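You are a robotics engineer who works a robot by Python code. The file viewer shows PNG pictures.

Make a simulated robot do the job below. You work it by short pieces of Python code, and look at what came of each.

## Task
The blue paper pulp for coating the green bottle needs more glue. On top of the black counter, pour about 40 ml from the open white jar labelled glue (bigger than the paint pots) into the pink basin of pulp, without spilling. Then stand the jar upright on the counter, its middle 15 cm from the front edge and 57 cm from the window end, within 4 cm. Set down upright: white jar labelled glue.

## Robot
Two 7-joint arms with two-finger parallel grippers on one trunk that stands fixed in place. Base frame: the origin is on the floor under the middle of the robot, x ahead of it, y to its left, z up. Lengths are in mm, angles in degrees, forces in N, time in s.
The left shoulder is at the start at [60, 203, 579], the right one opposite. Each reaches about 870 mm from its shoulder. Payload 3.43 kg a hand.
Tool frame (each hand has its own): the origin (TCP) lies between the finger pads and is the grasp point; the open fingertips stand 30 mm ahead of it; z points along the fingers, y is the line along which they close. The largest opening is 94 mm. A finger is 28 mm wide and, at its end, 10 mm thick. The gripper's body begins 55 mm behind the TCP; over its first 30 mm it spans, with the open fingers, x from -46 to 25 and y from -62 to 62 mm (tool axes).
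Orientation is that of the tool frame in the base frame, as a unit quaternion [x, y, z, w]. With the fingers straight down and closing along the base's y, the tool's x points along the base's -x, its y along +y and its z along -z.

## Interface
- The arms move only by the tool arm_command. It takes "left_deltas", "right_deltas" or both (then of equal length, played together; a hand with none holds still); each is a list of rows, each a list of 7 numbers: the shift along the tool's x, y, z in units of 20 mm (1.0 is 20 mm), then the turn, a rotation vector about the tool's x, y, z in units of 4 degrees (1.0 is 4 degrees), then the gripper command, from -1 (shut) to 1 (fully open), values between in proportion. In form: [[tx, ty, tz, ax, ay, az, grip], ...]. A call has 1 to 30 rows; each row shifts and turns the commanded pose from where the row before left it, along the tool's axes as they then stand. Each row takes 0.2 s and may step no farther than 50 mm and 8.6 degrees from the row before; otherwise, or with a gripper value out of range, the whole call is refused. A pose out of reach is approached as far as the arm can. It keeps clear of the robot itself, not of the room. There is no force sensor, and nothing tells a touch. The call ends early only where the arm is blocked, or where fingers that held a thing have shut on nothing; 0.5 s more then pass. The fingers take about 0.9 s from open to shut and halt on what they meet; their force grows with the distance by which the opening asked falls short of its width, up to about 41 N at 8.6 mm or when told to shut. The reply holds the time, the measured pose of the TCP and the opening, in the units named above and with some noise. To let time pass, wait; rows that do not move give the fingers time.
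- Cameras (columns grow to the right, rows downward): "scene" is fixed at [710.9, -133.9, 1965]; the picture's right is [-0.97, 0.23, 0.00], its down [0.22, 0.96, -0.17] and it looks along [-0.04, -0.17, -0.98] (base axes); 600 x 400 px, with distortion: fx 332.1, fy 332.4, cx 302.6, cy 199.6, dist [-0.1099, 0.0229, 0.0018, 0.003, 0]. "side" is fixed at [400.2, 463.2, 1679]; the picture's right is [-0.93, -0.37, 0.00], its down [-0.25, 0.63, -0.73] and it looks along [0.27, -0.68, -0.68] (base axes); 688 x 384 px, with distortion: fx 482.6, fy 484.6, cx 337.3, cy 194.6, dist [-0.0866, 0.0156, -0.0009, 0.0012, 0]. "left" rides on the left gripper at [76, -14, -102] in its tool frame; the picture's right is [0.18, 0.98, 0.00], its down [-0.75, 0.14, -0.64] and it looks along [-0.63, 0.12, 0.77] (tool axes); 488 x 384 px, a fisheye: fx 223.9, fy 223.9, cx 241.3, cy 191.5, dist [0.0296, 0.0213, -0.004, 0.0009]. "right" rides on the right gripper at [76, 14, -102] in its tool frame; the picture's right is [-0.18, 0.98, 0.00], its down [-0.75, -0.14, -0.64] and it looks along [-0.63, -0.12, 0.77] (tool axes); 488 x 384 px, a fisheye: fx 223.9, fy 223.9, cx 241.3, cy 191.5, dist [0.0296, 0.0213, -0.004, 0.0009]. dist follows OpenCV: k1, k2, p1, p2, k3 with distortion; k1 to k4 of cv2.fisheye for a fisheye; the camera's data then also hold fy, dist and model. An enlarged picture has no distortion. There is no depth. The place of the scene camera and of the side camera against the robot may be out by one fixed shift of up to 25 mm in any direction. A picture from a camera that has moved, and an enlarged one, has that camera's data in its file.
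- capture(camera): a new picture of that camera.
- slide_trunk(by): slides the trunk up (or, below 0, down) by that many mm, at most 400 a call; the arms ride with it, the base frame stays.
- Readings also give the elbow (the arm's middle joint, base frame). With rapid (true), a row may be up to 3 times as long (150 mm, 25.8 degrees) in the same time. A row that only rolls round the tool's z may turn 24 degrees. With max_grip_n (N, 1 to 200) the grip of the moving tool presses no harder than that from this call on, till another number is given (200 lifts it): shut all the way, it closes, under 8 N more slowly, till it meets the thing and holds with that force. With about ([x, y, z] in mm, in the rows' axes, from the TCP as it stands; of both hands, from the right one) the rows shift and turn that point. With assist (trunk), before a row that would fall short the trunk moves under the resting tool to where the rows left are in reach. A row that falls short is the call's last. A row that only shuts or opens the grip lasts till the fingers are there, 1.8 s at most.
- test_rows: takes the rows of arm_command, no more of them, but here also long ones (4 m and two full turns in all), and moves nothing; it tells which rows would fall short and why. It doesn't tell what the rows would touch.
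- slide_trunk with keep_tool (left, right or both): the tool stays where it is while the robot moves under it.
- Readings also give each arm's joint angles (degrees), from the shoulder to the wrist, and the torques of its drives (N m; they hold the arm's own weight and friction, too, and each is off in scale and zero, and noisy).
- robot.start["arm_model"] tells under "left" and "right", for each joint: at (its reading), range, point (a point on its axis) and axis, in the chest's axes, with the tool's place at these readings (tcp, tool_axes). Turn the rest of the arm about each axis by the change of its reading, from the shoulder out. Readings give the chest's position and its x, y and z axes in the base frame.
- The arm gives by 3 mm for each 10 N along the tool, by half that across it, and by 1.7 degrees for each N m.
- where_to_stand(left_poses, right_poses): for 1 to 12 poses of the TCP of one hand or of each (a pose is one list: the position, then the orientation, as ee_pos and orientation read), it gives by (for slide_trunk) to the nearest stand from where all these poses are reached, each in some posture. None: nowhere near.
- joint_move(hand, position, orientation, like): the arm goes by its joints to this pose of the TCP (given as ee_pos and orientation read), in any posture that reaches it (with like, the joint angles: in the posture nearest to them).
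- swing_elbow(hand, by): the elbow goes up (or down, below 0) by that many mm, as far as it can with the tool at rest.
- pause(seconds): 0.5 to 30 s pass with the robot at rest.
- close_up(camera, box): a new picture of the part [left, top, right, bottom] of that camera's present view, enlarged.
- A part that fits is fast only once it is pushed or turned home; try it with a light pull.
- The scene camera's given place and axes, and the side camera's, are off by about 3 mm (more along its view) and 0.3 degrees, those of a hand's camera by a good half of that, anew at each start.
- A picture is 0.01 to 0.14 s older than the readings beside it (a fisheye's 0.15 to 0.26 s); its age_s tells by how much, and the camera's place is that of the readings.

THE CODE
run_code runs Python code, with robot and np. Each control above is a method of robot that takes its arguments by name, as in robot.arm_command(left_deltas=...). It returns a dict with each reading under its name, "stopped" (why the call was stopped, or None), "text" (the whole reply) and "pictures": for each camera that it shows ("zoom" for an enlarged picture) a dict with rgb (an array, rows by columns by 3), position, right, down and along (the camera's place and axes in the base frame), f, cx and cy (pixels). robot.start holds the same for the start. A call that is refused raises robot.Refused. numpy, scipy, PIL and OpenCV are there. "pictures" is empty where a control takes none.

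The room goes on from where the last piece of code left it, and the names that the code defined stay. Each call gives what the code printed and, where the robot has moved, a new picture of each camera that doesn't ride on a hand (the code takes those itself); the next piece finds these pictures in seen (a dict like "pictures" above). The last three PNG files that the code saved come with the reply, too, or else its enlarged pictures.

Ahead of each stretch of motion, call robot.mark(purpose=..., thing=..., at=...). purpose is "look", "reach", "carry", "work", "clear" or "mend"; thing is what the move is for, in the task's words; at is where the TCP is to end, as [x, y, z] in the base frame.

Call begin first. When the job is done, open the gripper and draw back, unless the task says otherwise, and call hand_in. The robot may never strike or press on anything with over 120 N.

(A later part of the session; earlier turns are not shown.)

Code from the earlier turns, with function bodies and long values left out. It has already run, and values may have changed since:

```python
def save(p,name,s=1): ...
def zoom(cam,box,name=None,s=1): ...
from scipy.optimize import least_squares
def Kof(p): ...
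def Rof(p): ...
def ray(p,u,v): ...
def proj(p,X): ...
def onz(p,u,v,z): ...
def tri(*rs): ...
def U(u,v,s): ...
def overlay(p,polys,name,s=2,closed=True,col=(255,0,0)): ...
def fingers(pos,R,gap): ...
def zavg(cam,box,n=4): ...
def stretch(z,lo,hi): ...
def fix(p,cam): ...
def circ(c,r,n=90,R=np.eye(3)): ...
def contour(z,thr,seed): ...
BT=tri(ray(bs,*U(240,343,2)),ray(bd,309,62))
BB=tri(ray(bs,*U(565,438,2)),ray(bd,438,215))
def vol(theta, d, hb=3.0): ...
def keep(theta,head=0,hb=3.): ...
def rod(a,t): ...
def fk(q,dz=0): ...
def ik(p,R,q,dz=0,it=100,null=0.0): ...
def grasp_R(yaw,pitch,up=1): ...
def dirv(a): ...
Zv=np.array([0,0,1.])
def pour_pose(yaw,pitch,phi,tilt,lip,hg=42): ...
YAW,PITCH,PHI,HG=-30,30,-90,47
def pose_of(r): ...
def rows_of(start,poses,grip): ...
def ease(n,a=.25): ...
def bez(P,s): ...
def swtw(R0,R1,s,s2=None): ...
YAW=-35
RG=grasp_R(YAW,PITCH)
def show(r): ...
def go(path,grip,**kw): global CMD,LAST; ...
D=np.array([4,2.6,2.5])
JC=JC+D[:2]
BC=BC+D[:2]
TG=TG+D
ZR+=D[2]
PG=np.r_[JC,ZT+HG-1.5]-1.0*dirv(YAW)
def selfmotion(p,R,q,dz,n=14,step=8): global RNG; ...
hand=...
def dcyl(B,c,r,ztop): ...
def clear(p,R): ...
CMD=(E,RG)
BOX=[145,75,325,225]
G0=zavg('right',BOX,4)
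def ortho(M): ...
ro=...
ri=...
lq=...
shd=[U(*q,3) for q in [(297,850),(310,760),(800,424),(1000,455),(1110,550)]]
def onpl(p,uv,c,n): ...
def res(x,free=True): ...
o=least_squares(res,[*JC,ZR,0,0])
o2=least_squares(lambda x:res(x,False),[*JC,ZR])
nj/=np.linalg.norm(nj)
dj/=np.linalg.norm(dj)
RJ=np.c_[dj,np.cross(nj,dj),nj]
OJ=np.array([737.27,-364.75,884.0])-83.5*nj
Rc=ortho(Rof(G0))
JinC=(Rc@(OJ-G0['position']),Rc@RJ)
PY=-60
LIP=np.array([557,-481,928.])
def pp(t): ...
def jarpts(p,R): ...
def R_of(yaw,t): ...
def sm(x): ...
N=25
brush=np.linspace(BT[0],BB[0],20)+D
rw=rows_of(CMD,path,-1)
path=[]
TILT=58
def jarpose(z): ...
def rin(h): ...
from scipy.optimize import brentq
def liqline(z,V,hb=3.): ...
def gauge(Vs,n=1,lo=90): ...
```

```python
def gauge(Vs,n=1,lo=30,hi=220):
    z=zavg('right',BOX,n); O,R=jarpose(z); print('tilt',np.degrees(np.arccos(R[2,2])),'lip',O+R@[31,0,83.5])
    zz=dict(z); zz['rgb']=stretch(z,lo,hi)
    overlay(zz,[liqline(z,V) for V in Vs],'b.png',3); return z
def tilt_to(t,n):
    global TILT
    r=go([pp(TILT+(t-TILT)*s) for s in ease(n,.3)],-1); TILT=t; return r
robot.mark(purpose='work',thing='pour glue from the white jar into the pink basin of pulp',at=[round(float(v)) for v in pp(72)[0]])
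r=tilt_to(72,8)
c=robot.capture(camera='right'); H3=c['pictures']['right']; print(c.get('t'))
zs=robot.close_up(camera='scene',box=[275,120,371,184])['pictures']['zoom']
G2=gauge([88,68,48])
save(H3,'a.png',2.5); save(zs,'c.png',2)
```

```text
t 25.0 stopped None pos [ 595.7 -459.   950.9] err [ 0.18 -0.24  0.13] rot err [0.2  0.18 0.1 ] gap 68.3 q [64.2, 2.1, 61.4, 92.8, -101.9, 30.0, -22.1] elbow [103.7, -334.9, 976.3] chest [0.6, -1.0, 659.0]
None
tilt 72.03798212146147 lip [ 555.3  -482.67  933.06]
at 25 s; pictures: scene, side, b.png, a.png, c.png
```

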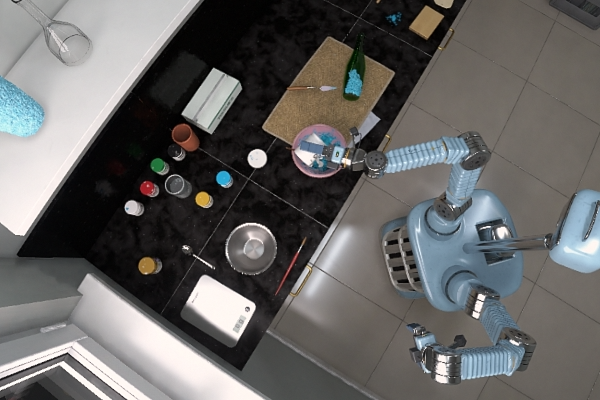

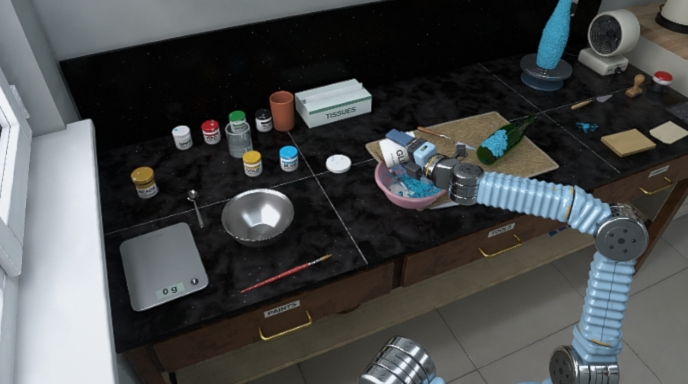

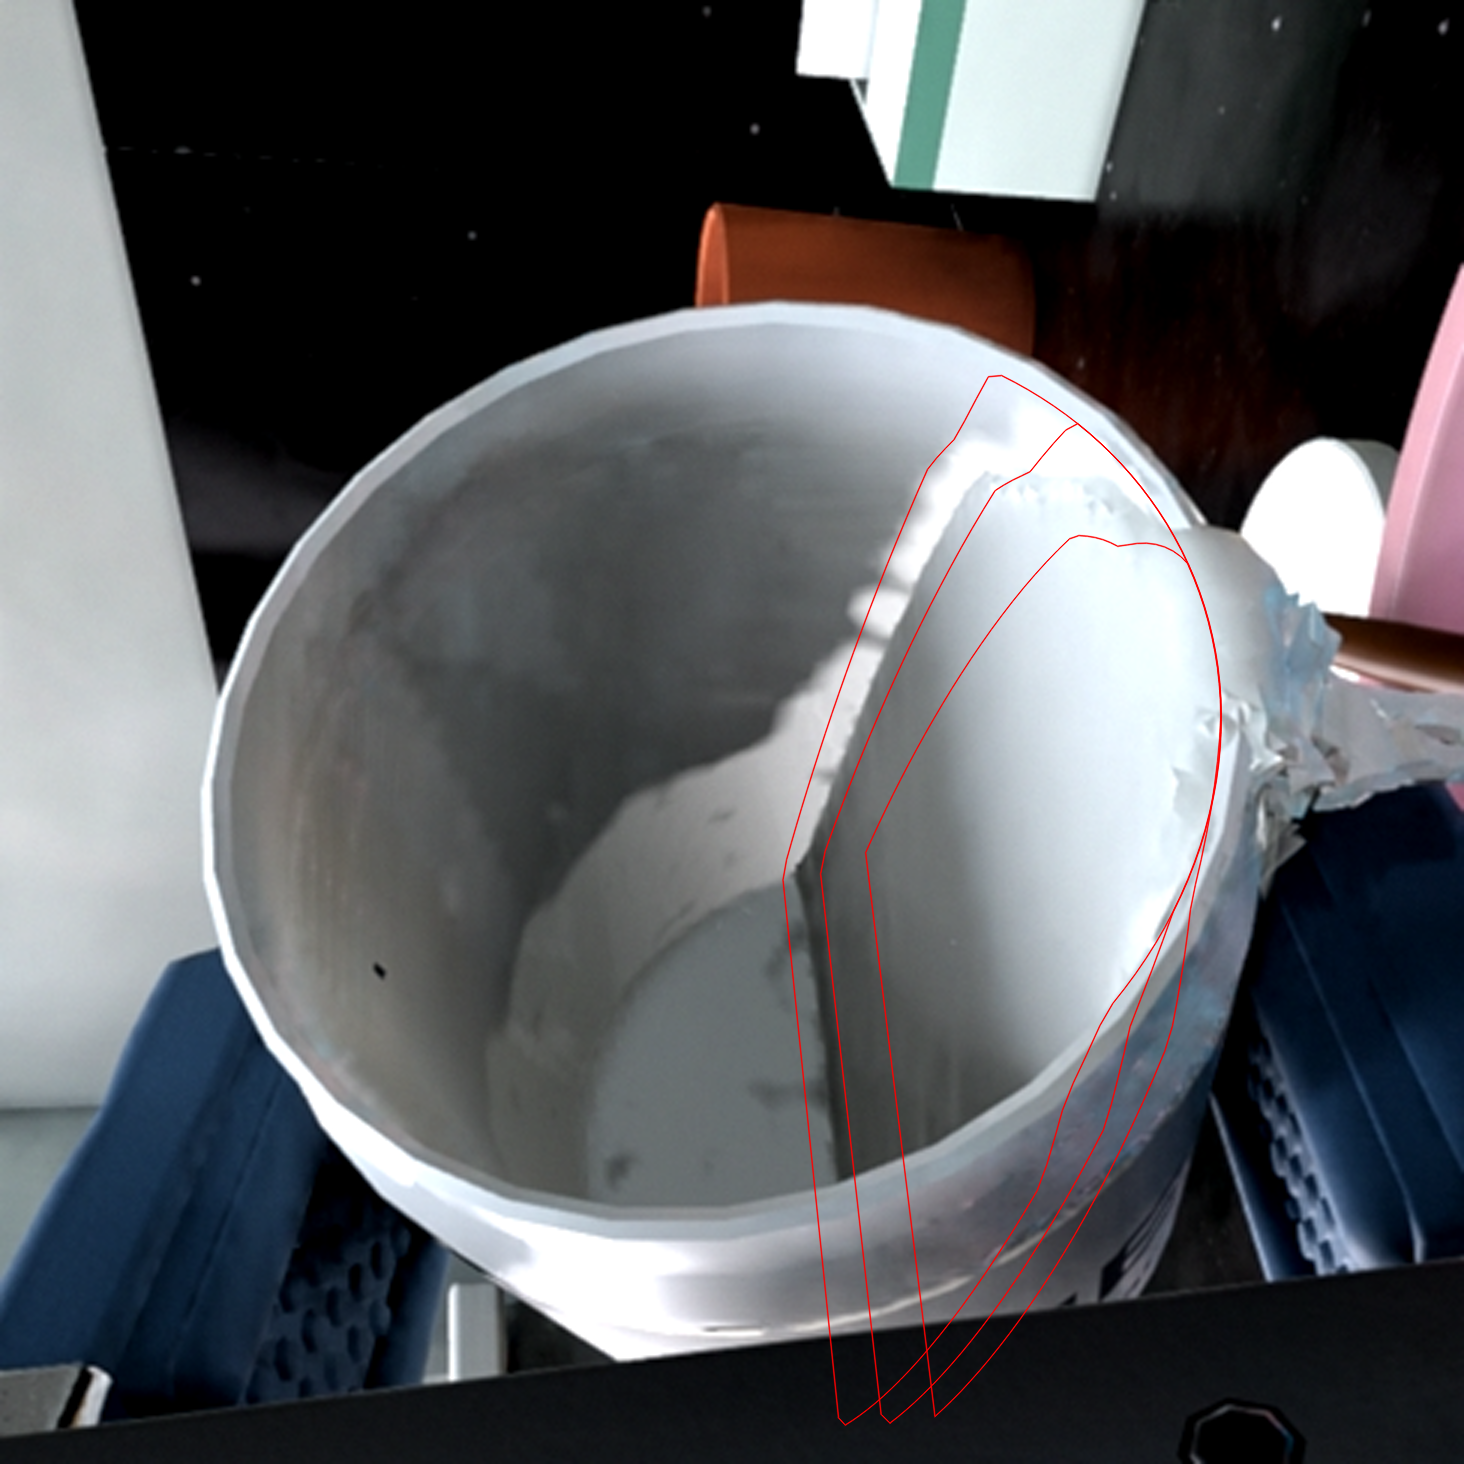

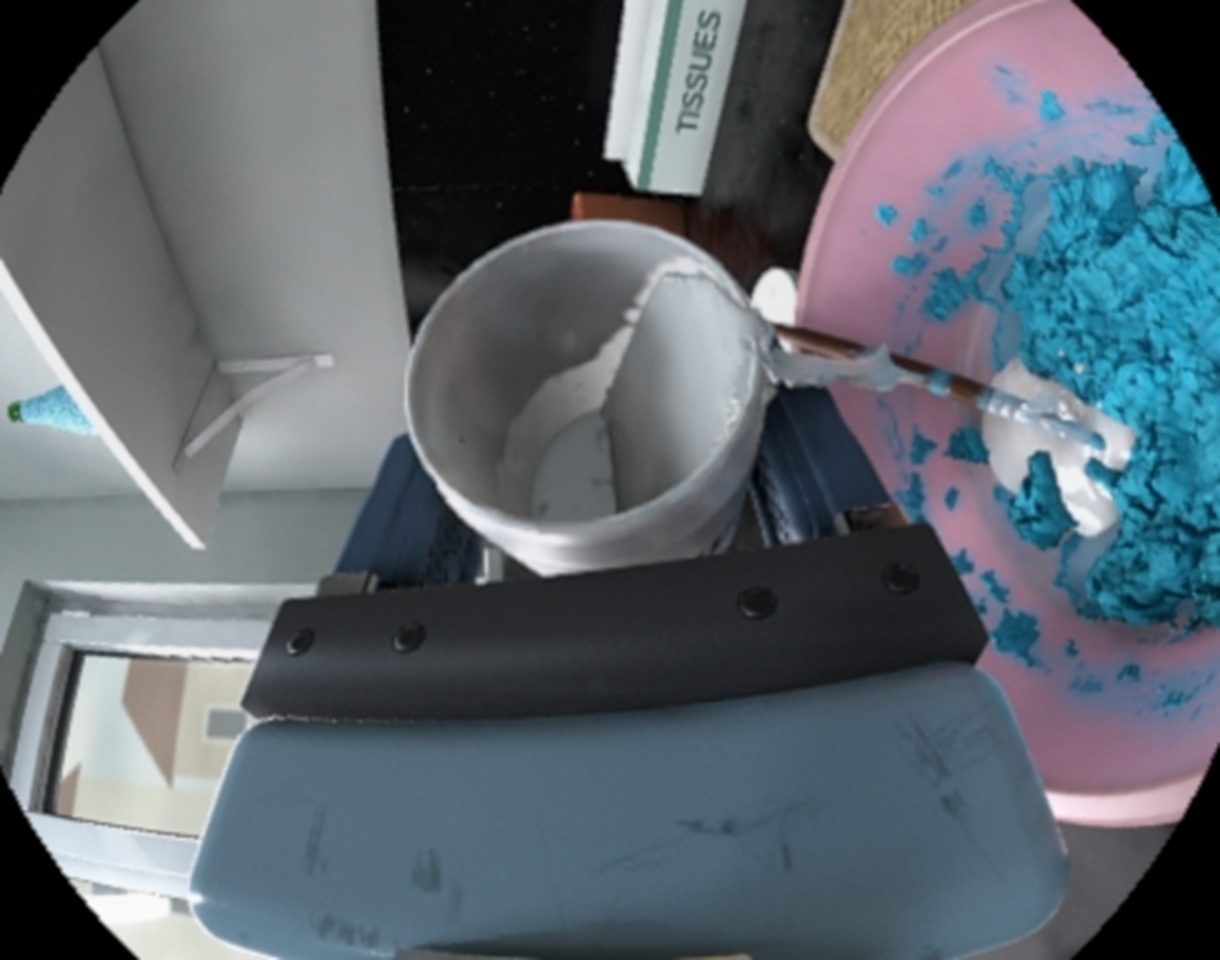

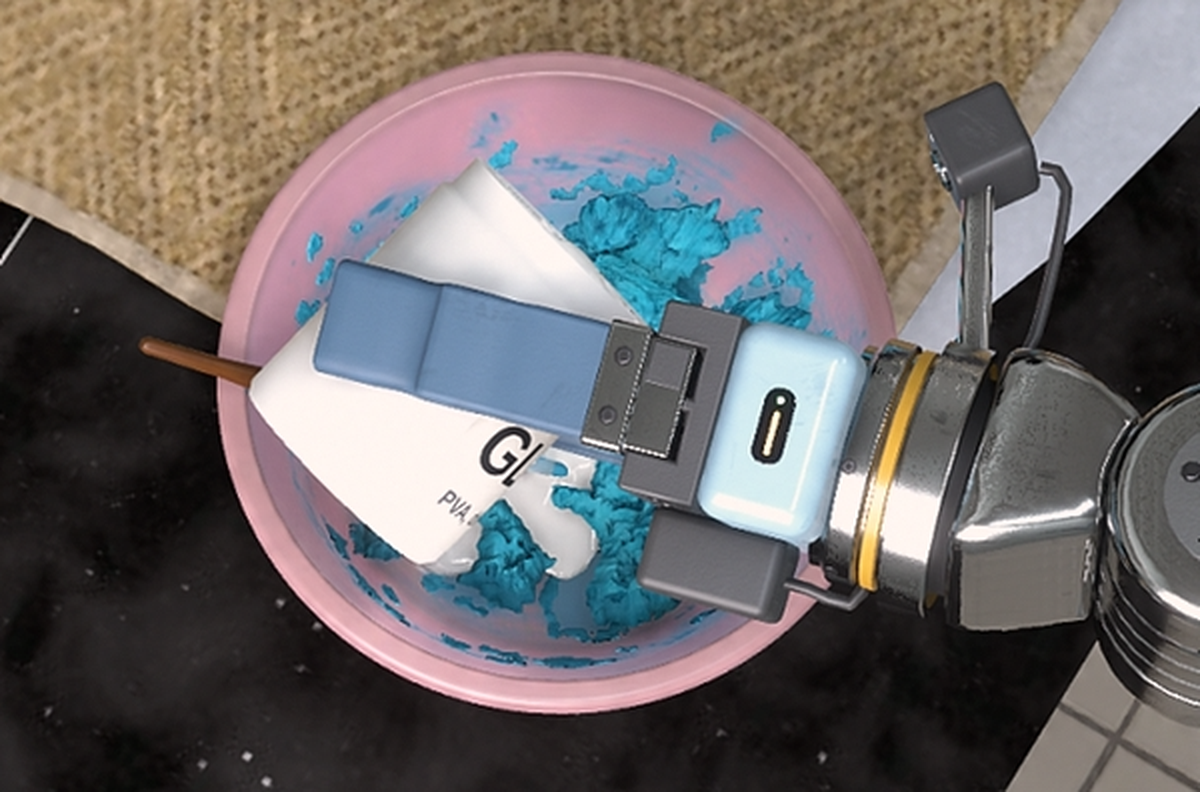

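```python
r=tilt_to(75,4)
G3=gauge([68,58,48,38])
H4=robot.capture(camera='right')['pictures']['right']; save(H4,'a.png',2.5)
```

```text
t 28.6 stopped None pos [ 595.1 -457.9  953.2] err [0.48 1.38 0.12] rot err [ 0.02  0.23 -0.23] gap 68.3 q [64.5, 1.6, 61.0, 93.5, -105.4, 29.0, -15.9] elbow [97.9, -333.6, 976.0] chest [0.5, -0.9, 659.0]
tilt 74.91134555687509 lip [ 556.84 -483.09  932.96]
at 30 s; pictures: scene, side, b.png, a.png
```

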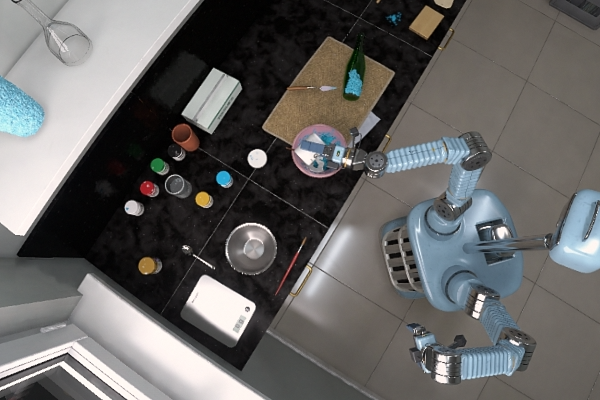

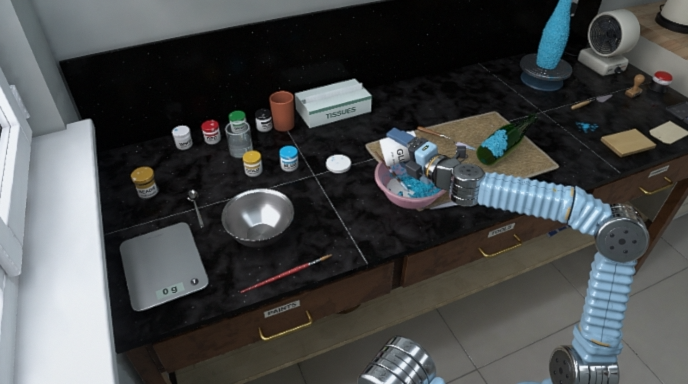

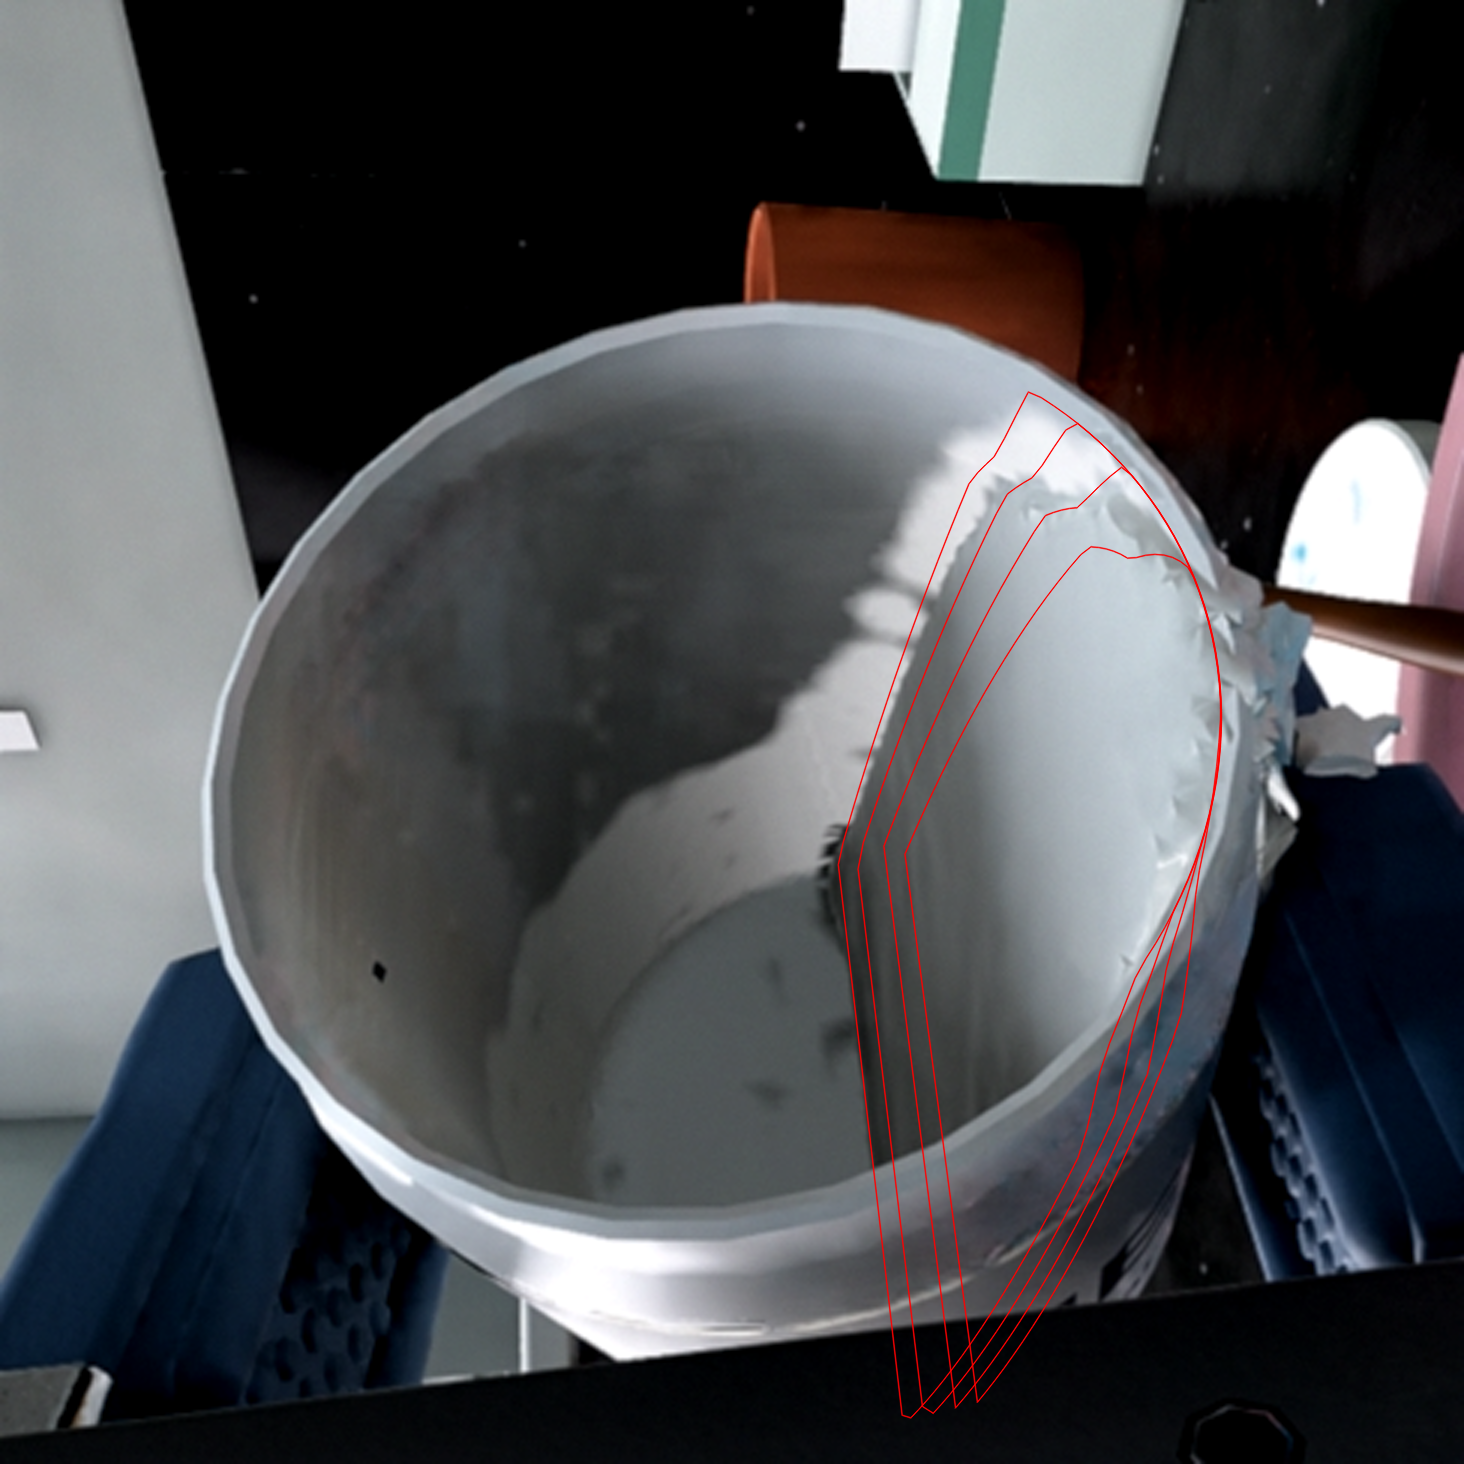

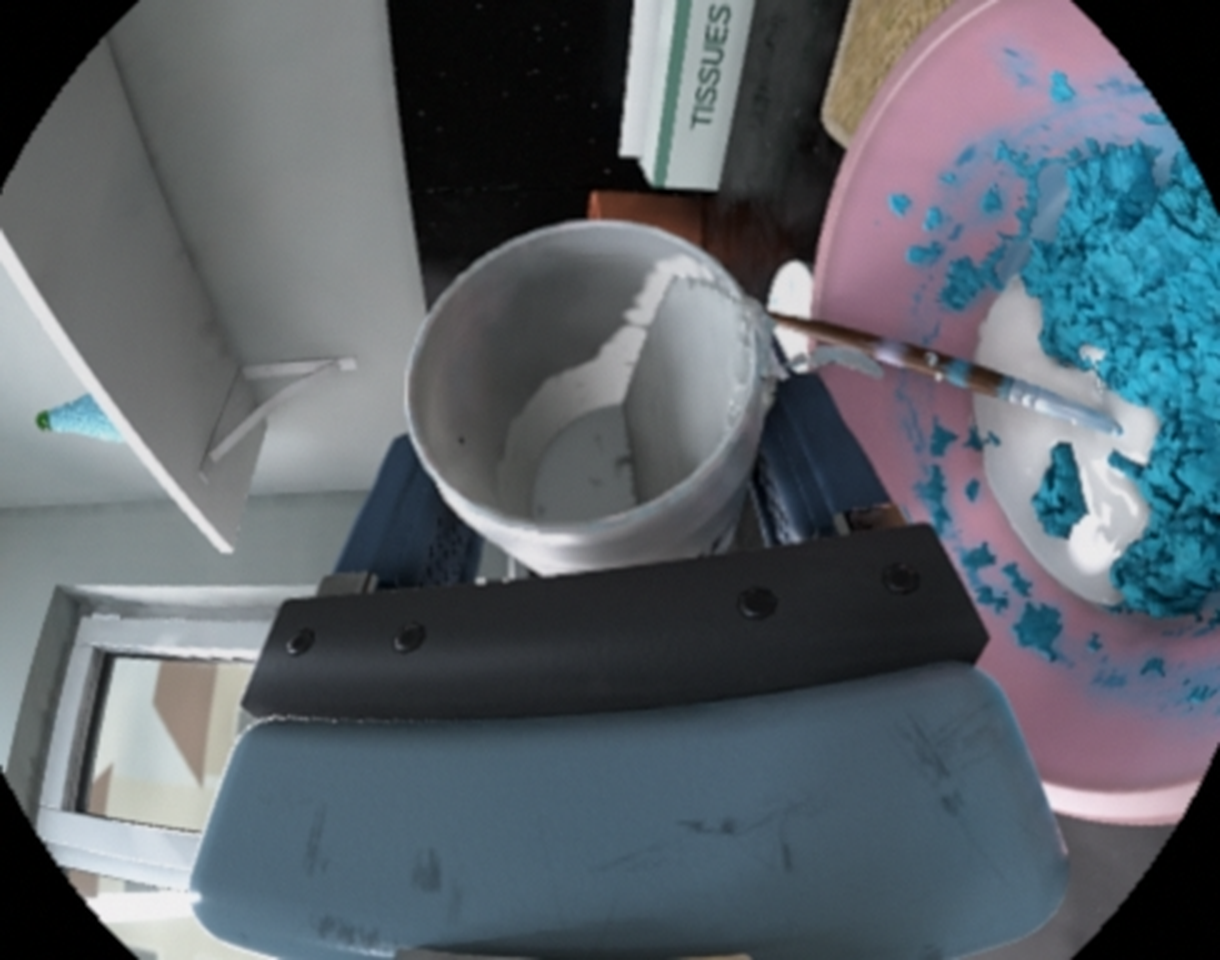

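```python
r=tilt_to(78.5,4)
G4=gauge([58,48,38])
H5=robot.capture(camera='right')['pictures']['right']; save(H5,'a.png',2.5)
```

```text
t 33.0 stopped None pos [ 593.4 -458.7  955.5] err [-0.03  1.27 -0.19] rot err [0.06 0.06 0.01] gap 68.2 q [65.2, 0.7, 60.3, 94.5, -110.1, 27.6, -7.6] elbow [98.1, -323.9, 979.4] chest [0.5, -0.9, 659.0]
tilt 78.55258128343908 lip [ 555.77 -482.08  931.87]
at 34 s; pictures: scene, side, b.png, a.png
```

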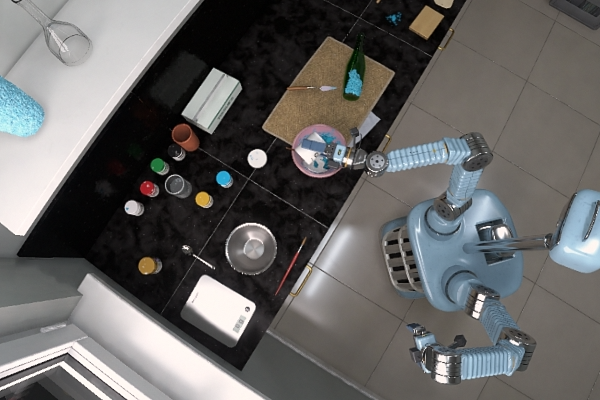

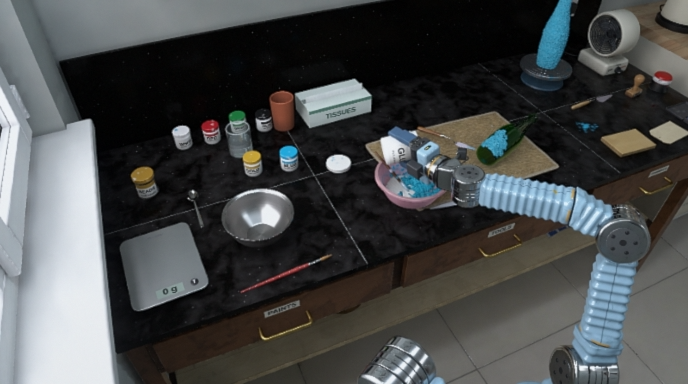

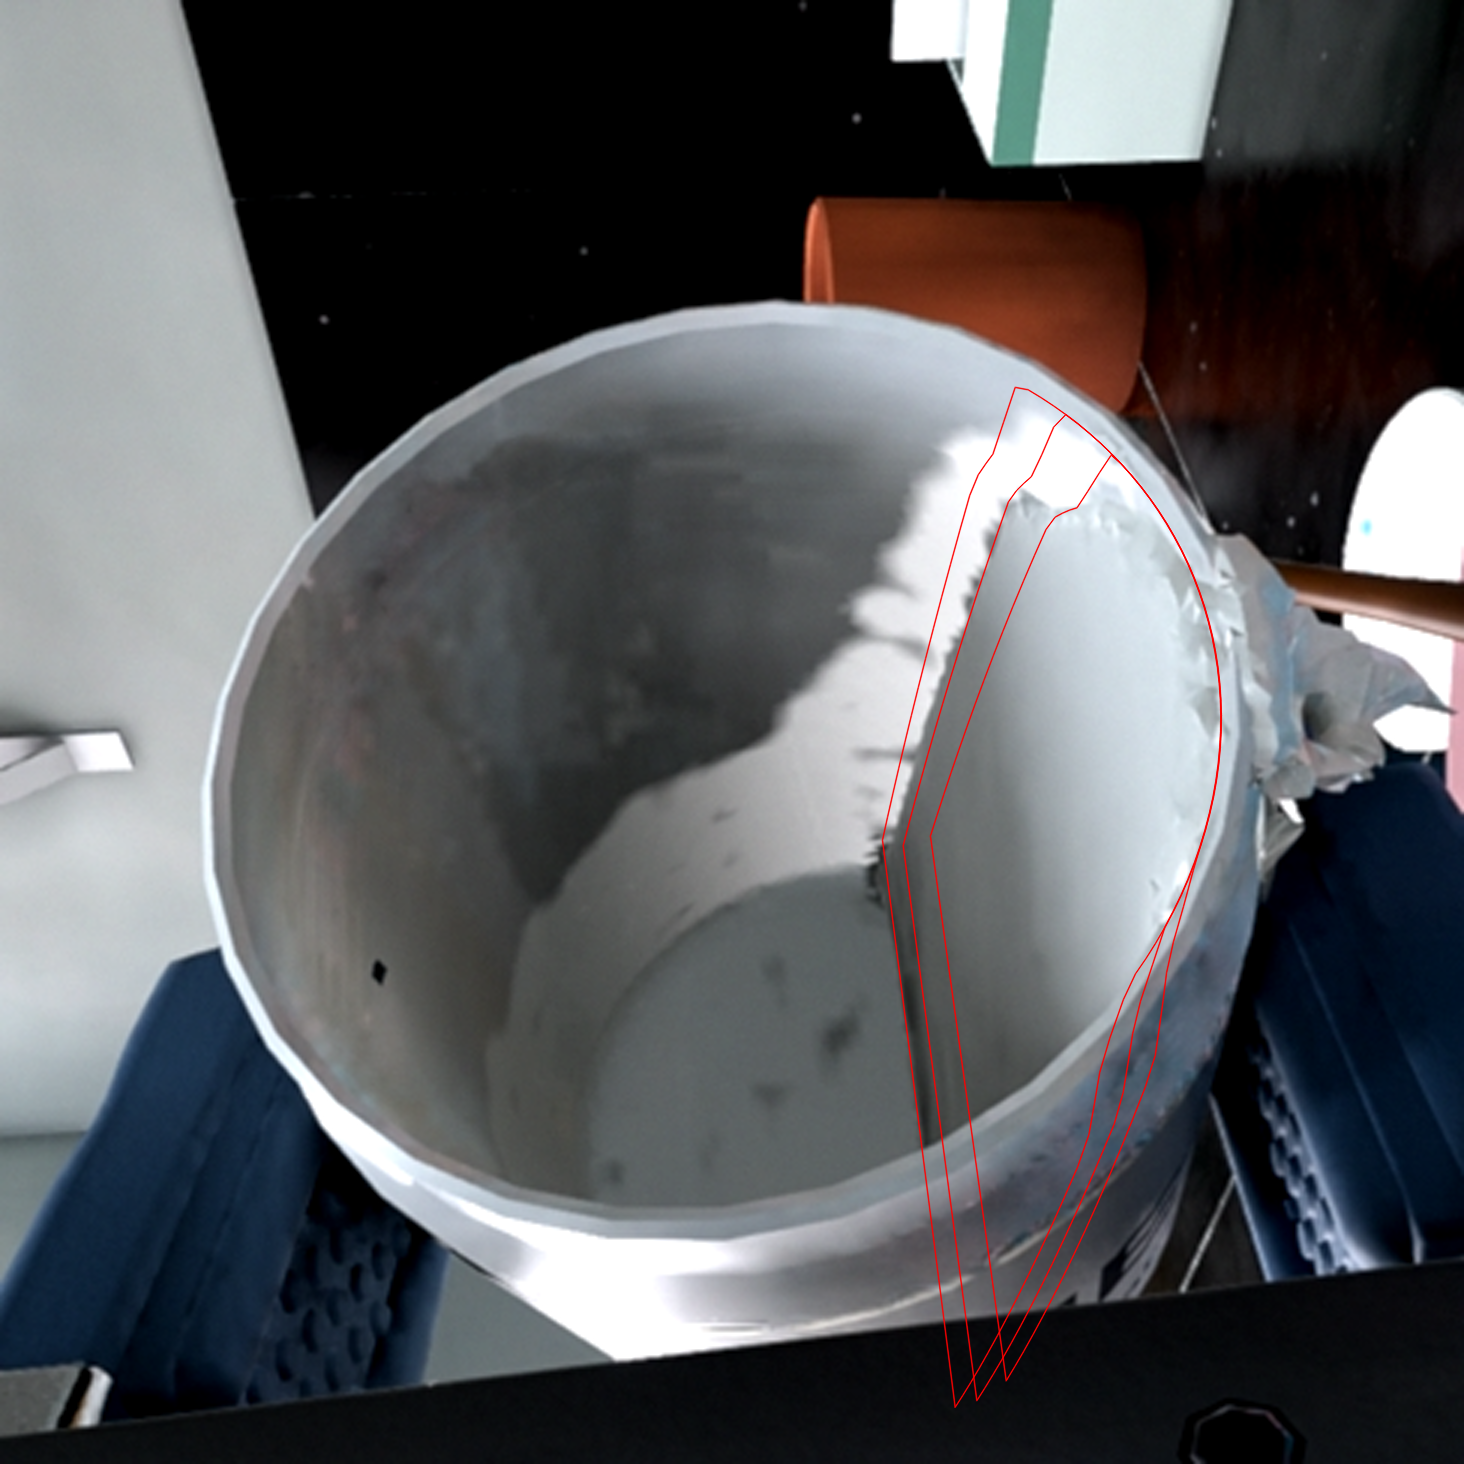

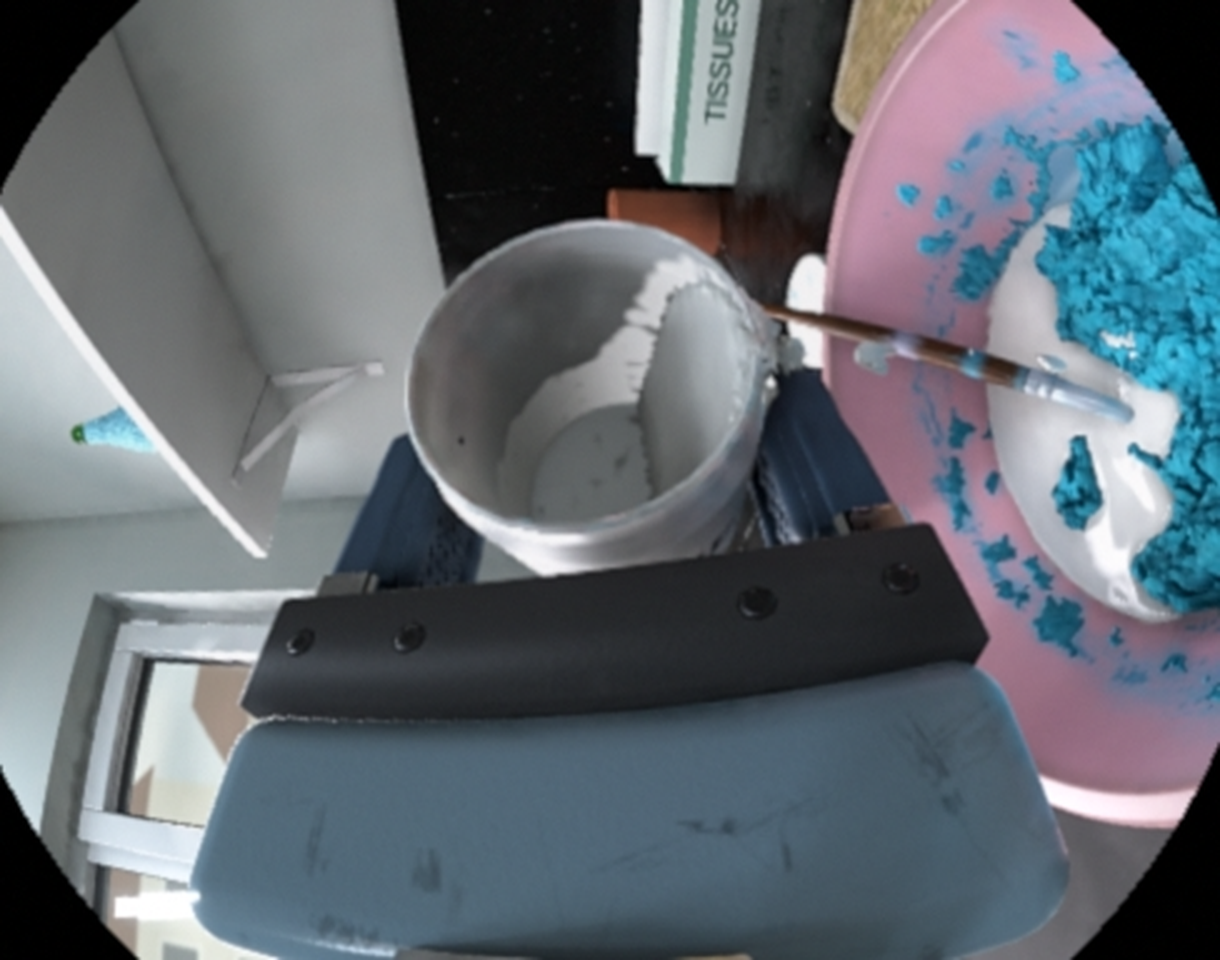

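```python
robot.mark(purpose='work',thing='right the white glue jar over the pink basin to end the pour',at=[round(float(v)) for v in pp(0)[0]])
r=tilt_to(0,16)
G5=gauge([88,58,38],lo=90,hi=255)
H6=robot.capture(camera='right')['pictures']['right']; save(H6,'a.png',2.5)
zs=zoom('scene',[275,120,371,184],'c.png',2)
```

```text
t 37.8 stopped None pos [ 583.2 -465.1  949.8] err [-1.17  0.1   0.3 ] rot err [0.11 0.   0.1 ] gap 68.2 q [31.6, 22.1, 56.2, 65.0, -94.9, 85.1, -113.1] elbow [202.8, -359.5, 933.1] chest [0.9, -0.5, 659.3]
tilt 0.11640111337455289 lip [ 557.63 -482.62  986.88]
c.png {'f': 2026.7, 'cx': 174.5, 'cy': 490.8} (396, 600, 3)
at 38 s; pictures: scene, side, b.png, a.png, c.png
```

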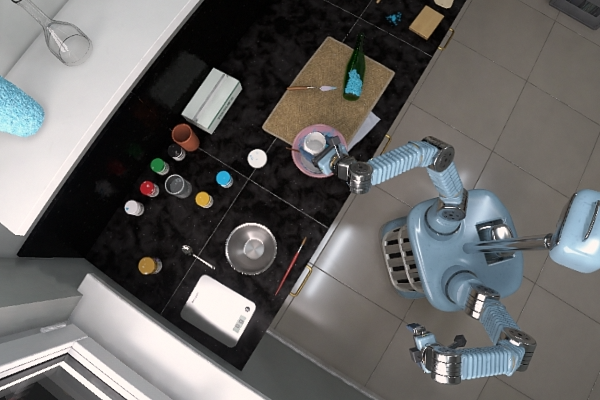

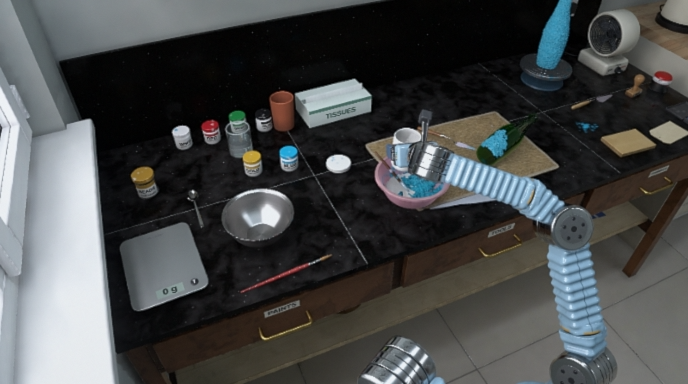

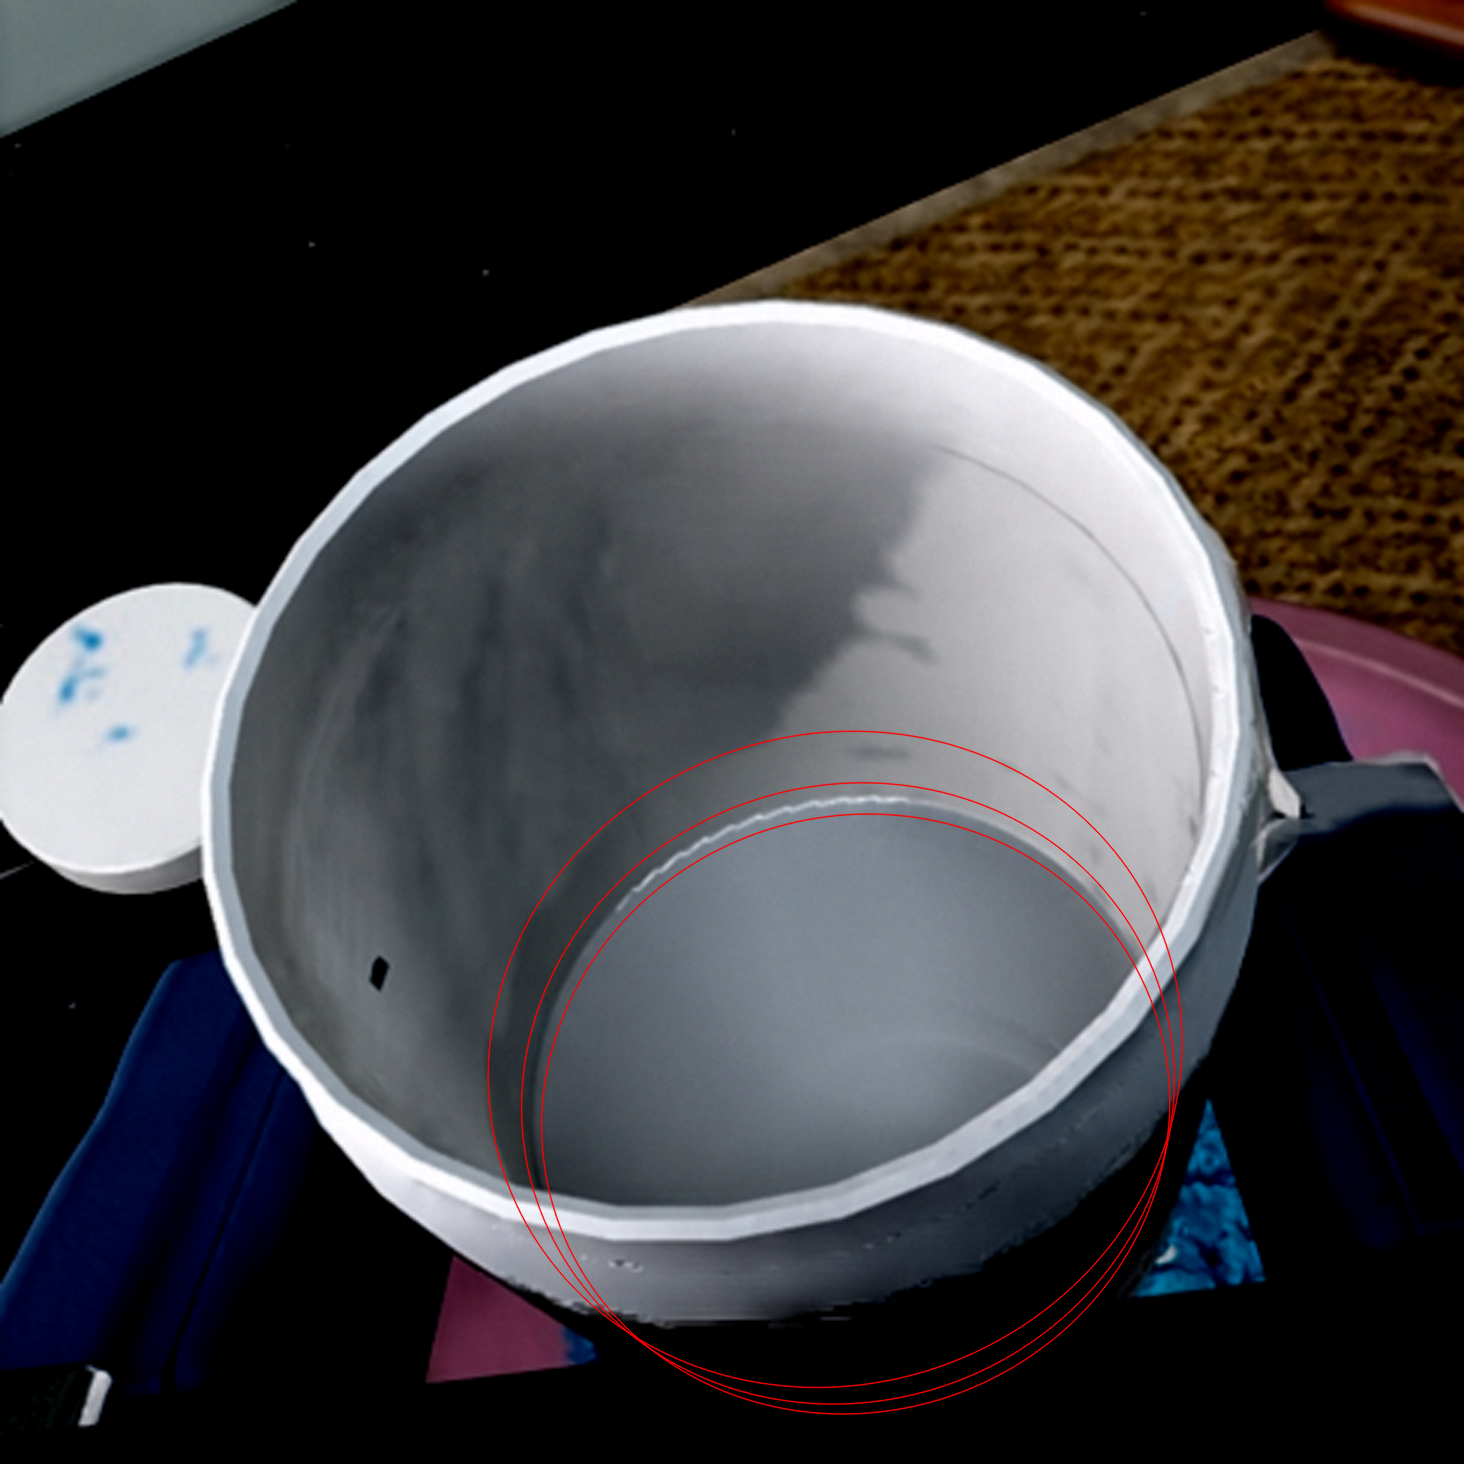

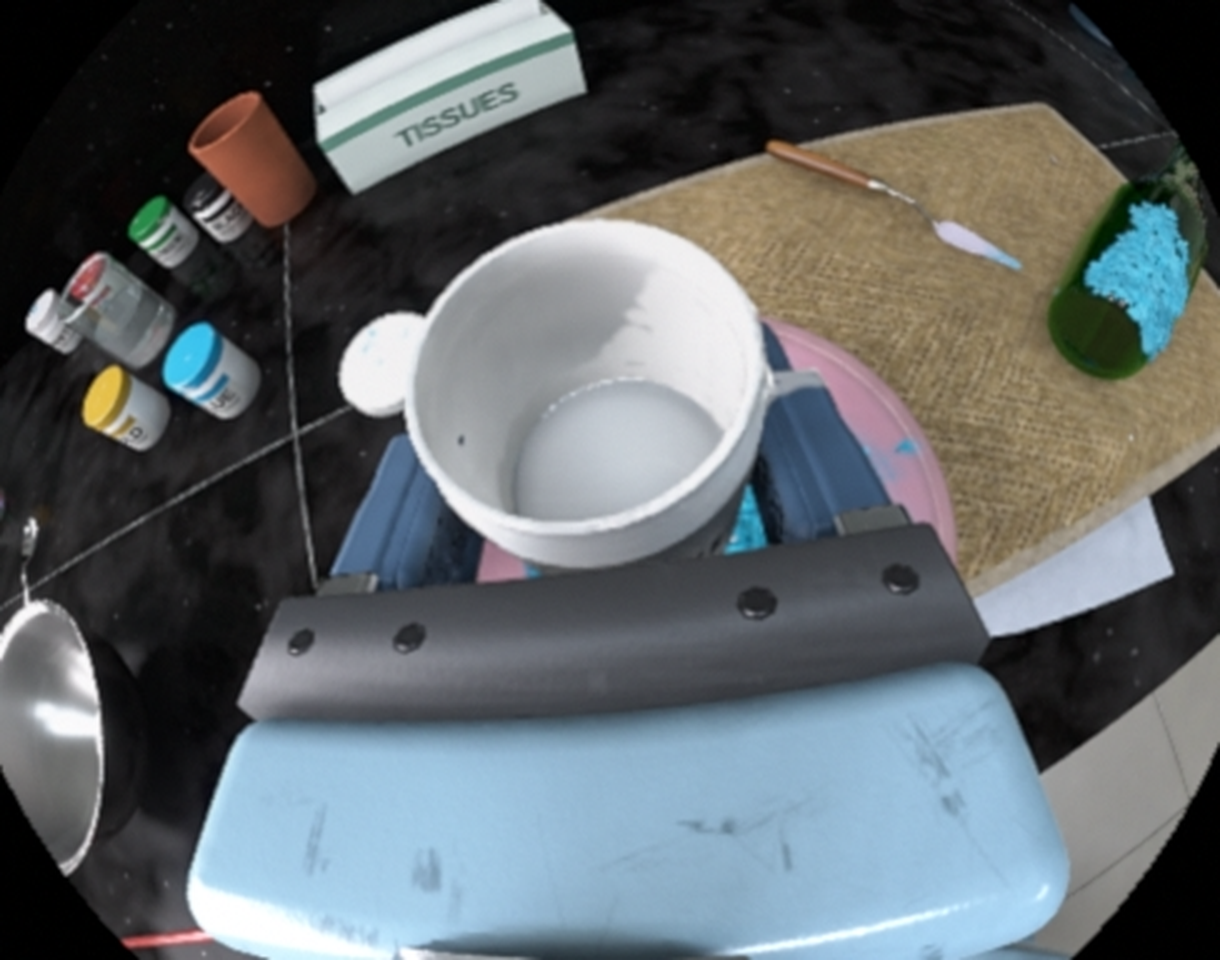

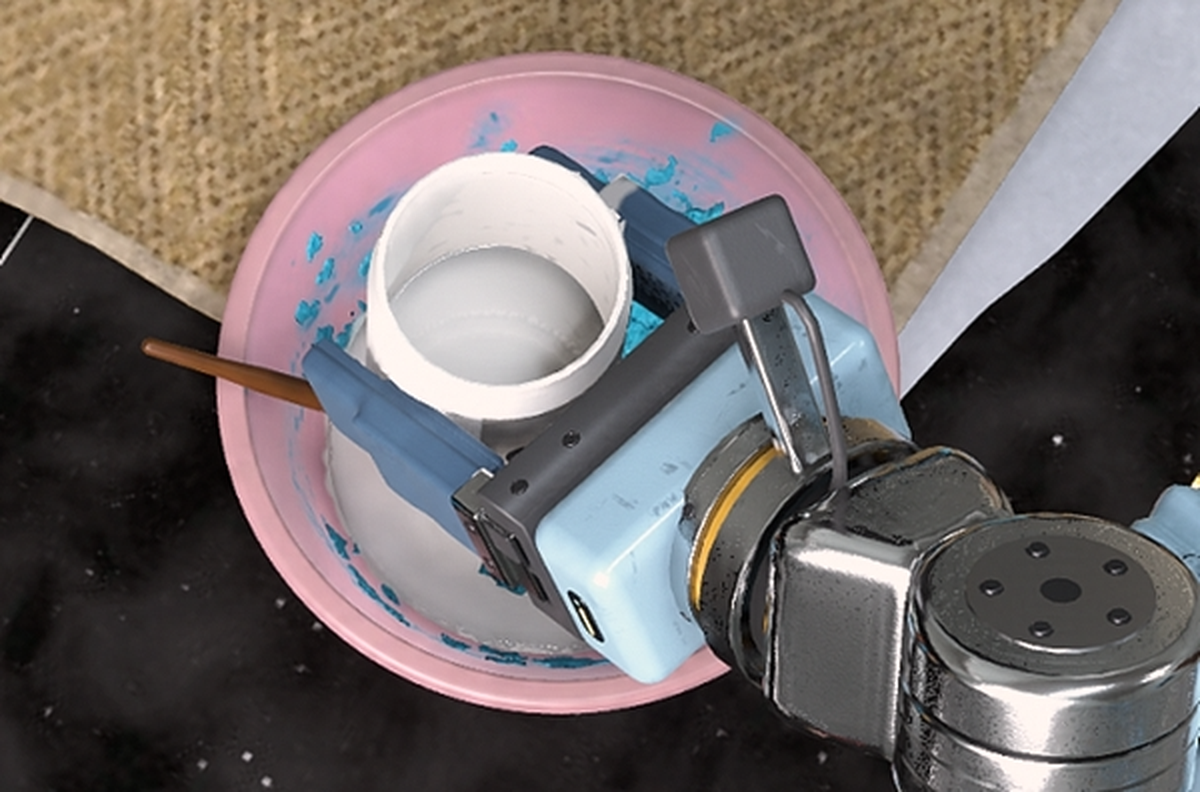

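```python
za=zoom('right',[275,115,365,205],'a.png',2)
r=robot.pause(seconds=1.5); show(r)
zb=zoom('right',[275,115,365,205],'c.png',2)
G6=gauge([88,58,38],n=2,lo=90,hi=255)
SY=-42; RS=grasp_R(SY,PITCH)
offj=RG.T@(np.r_[737.27,-364.75,0]-np.r_[736.0,-362.5,0])
PS=np.r_[TG[:2],PG[2]]-RS@offj; print(TG,PS)
P1=CMD[0]; n=17; path=[]
for i in range(1,n+1):
    s=sm(i/n); path.append((bez([P1,P1+[50,75,8],PS+[0,0,150],PS+[0,0,55],PS],s),grasp_R(PY+(SY-PY)*sm(i/12),PITCH)))
for p,R in path:
    Jp=jarpts(p,R); A=np.r_[Jp,hand@R.T+p]
    print(p.round(1),clear(p,R)[1:].round(),round(dcyl(Jp,BC,97,875)),round(np.linalg.norm(A[:,None]-brush,axis=2).min()))
print(robot.test_rows(right_deltas=rows_of(CMD,path+[(PS-RS[:,2]*k,RS) for k in(30,60,90,120,150)],-1))['text'])
```

```text
a.png {'f': 1013.7, 'cx': -153.7, 'cy': 408.5} (488, 488, 3)
t 39.7 stopped None pos [ 583.3 -465.1  949.7] err [-1.07  0.1   0.2 ] rot err [ 0.09 -0.05  0.05] gap 68.2 q [31.6, 22.1, 56.2, 65.0, -94.9, 85.0, -113.0] elbow [202.8, -359.5, 933.1] chest [0.9, -0.5, 659.3]
c.png {'f': 1013.7, 'cx': -153.7, 'cy': 408.5} (488, 488, 3)
tilt 0.15195802609154488 lip [ 557.72 -482.59  986.77]
[ 691.18 -321.32  801.29] [ 690.2  -318.93  846.7 ]
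[ 586.4 -462.2  949.8] [ 48. 238. 122.] 29 48
[ 592.1 -453.8  951. ] [ 49. 230. 123.] 30 48
[ 601.  -440.8  953.1] [ 51. 219. 125.] 32 50
[ 612.4 -424.3  956. ] [ 54. 201. 128.] 35 56
[ 625.6 -405.8  959. ] [ 57. 180. 131.] 38 67
[ 639.4 -386.7  960.8] [ 59. 158. 132.] 40 81
[ 652.7 -368.5  959.9] [ 58. 137. 132.] 39 95
[ 664.5 -352.7  955. ] [ 53. 117. 127.] 40 99
[ 674.1 -339.9  945.5] [ 44.  98. 117.] 44 103
[ 681.2 -330.7  931.8] [ 37.  81. 104.] 49 105
[ 685.8 -324.7  915.2] [32. 68. 87.] 56 105
[ 688.4 -321.3  897.4] [34. 62. 69.] 60 103
[ 689.6 -319.7  880.4] [36. 58. 52.] 62 103
[ 690.1 -319.1  866.1] [36. 57. 38.] 63 103
[ 690.2 -318.9  855.4] [36. 57. 27.] 63 103
[ 690.2 -318.9  848.9] [36. 57. 21.] 63 104
[ 690.2 -318.9  846.7] [36. 57. 18.] 63 104
every row is in reach
at 40 s; pictures: scene, side, a.png, c.png, b.png
```

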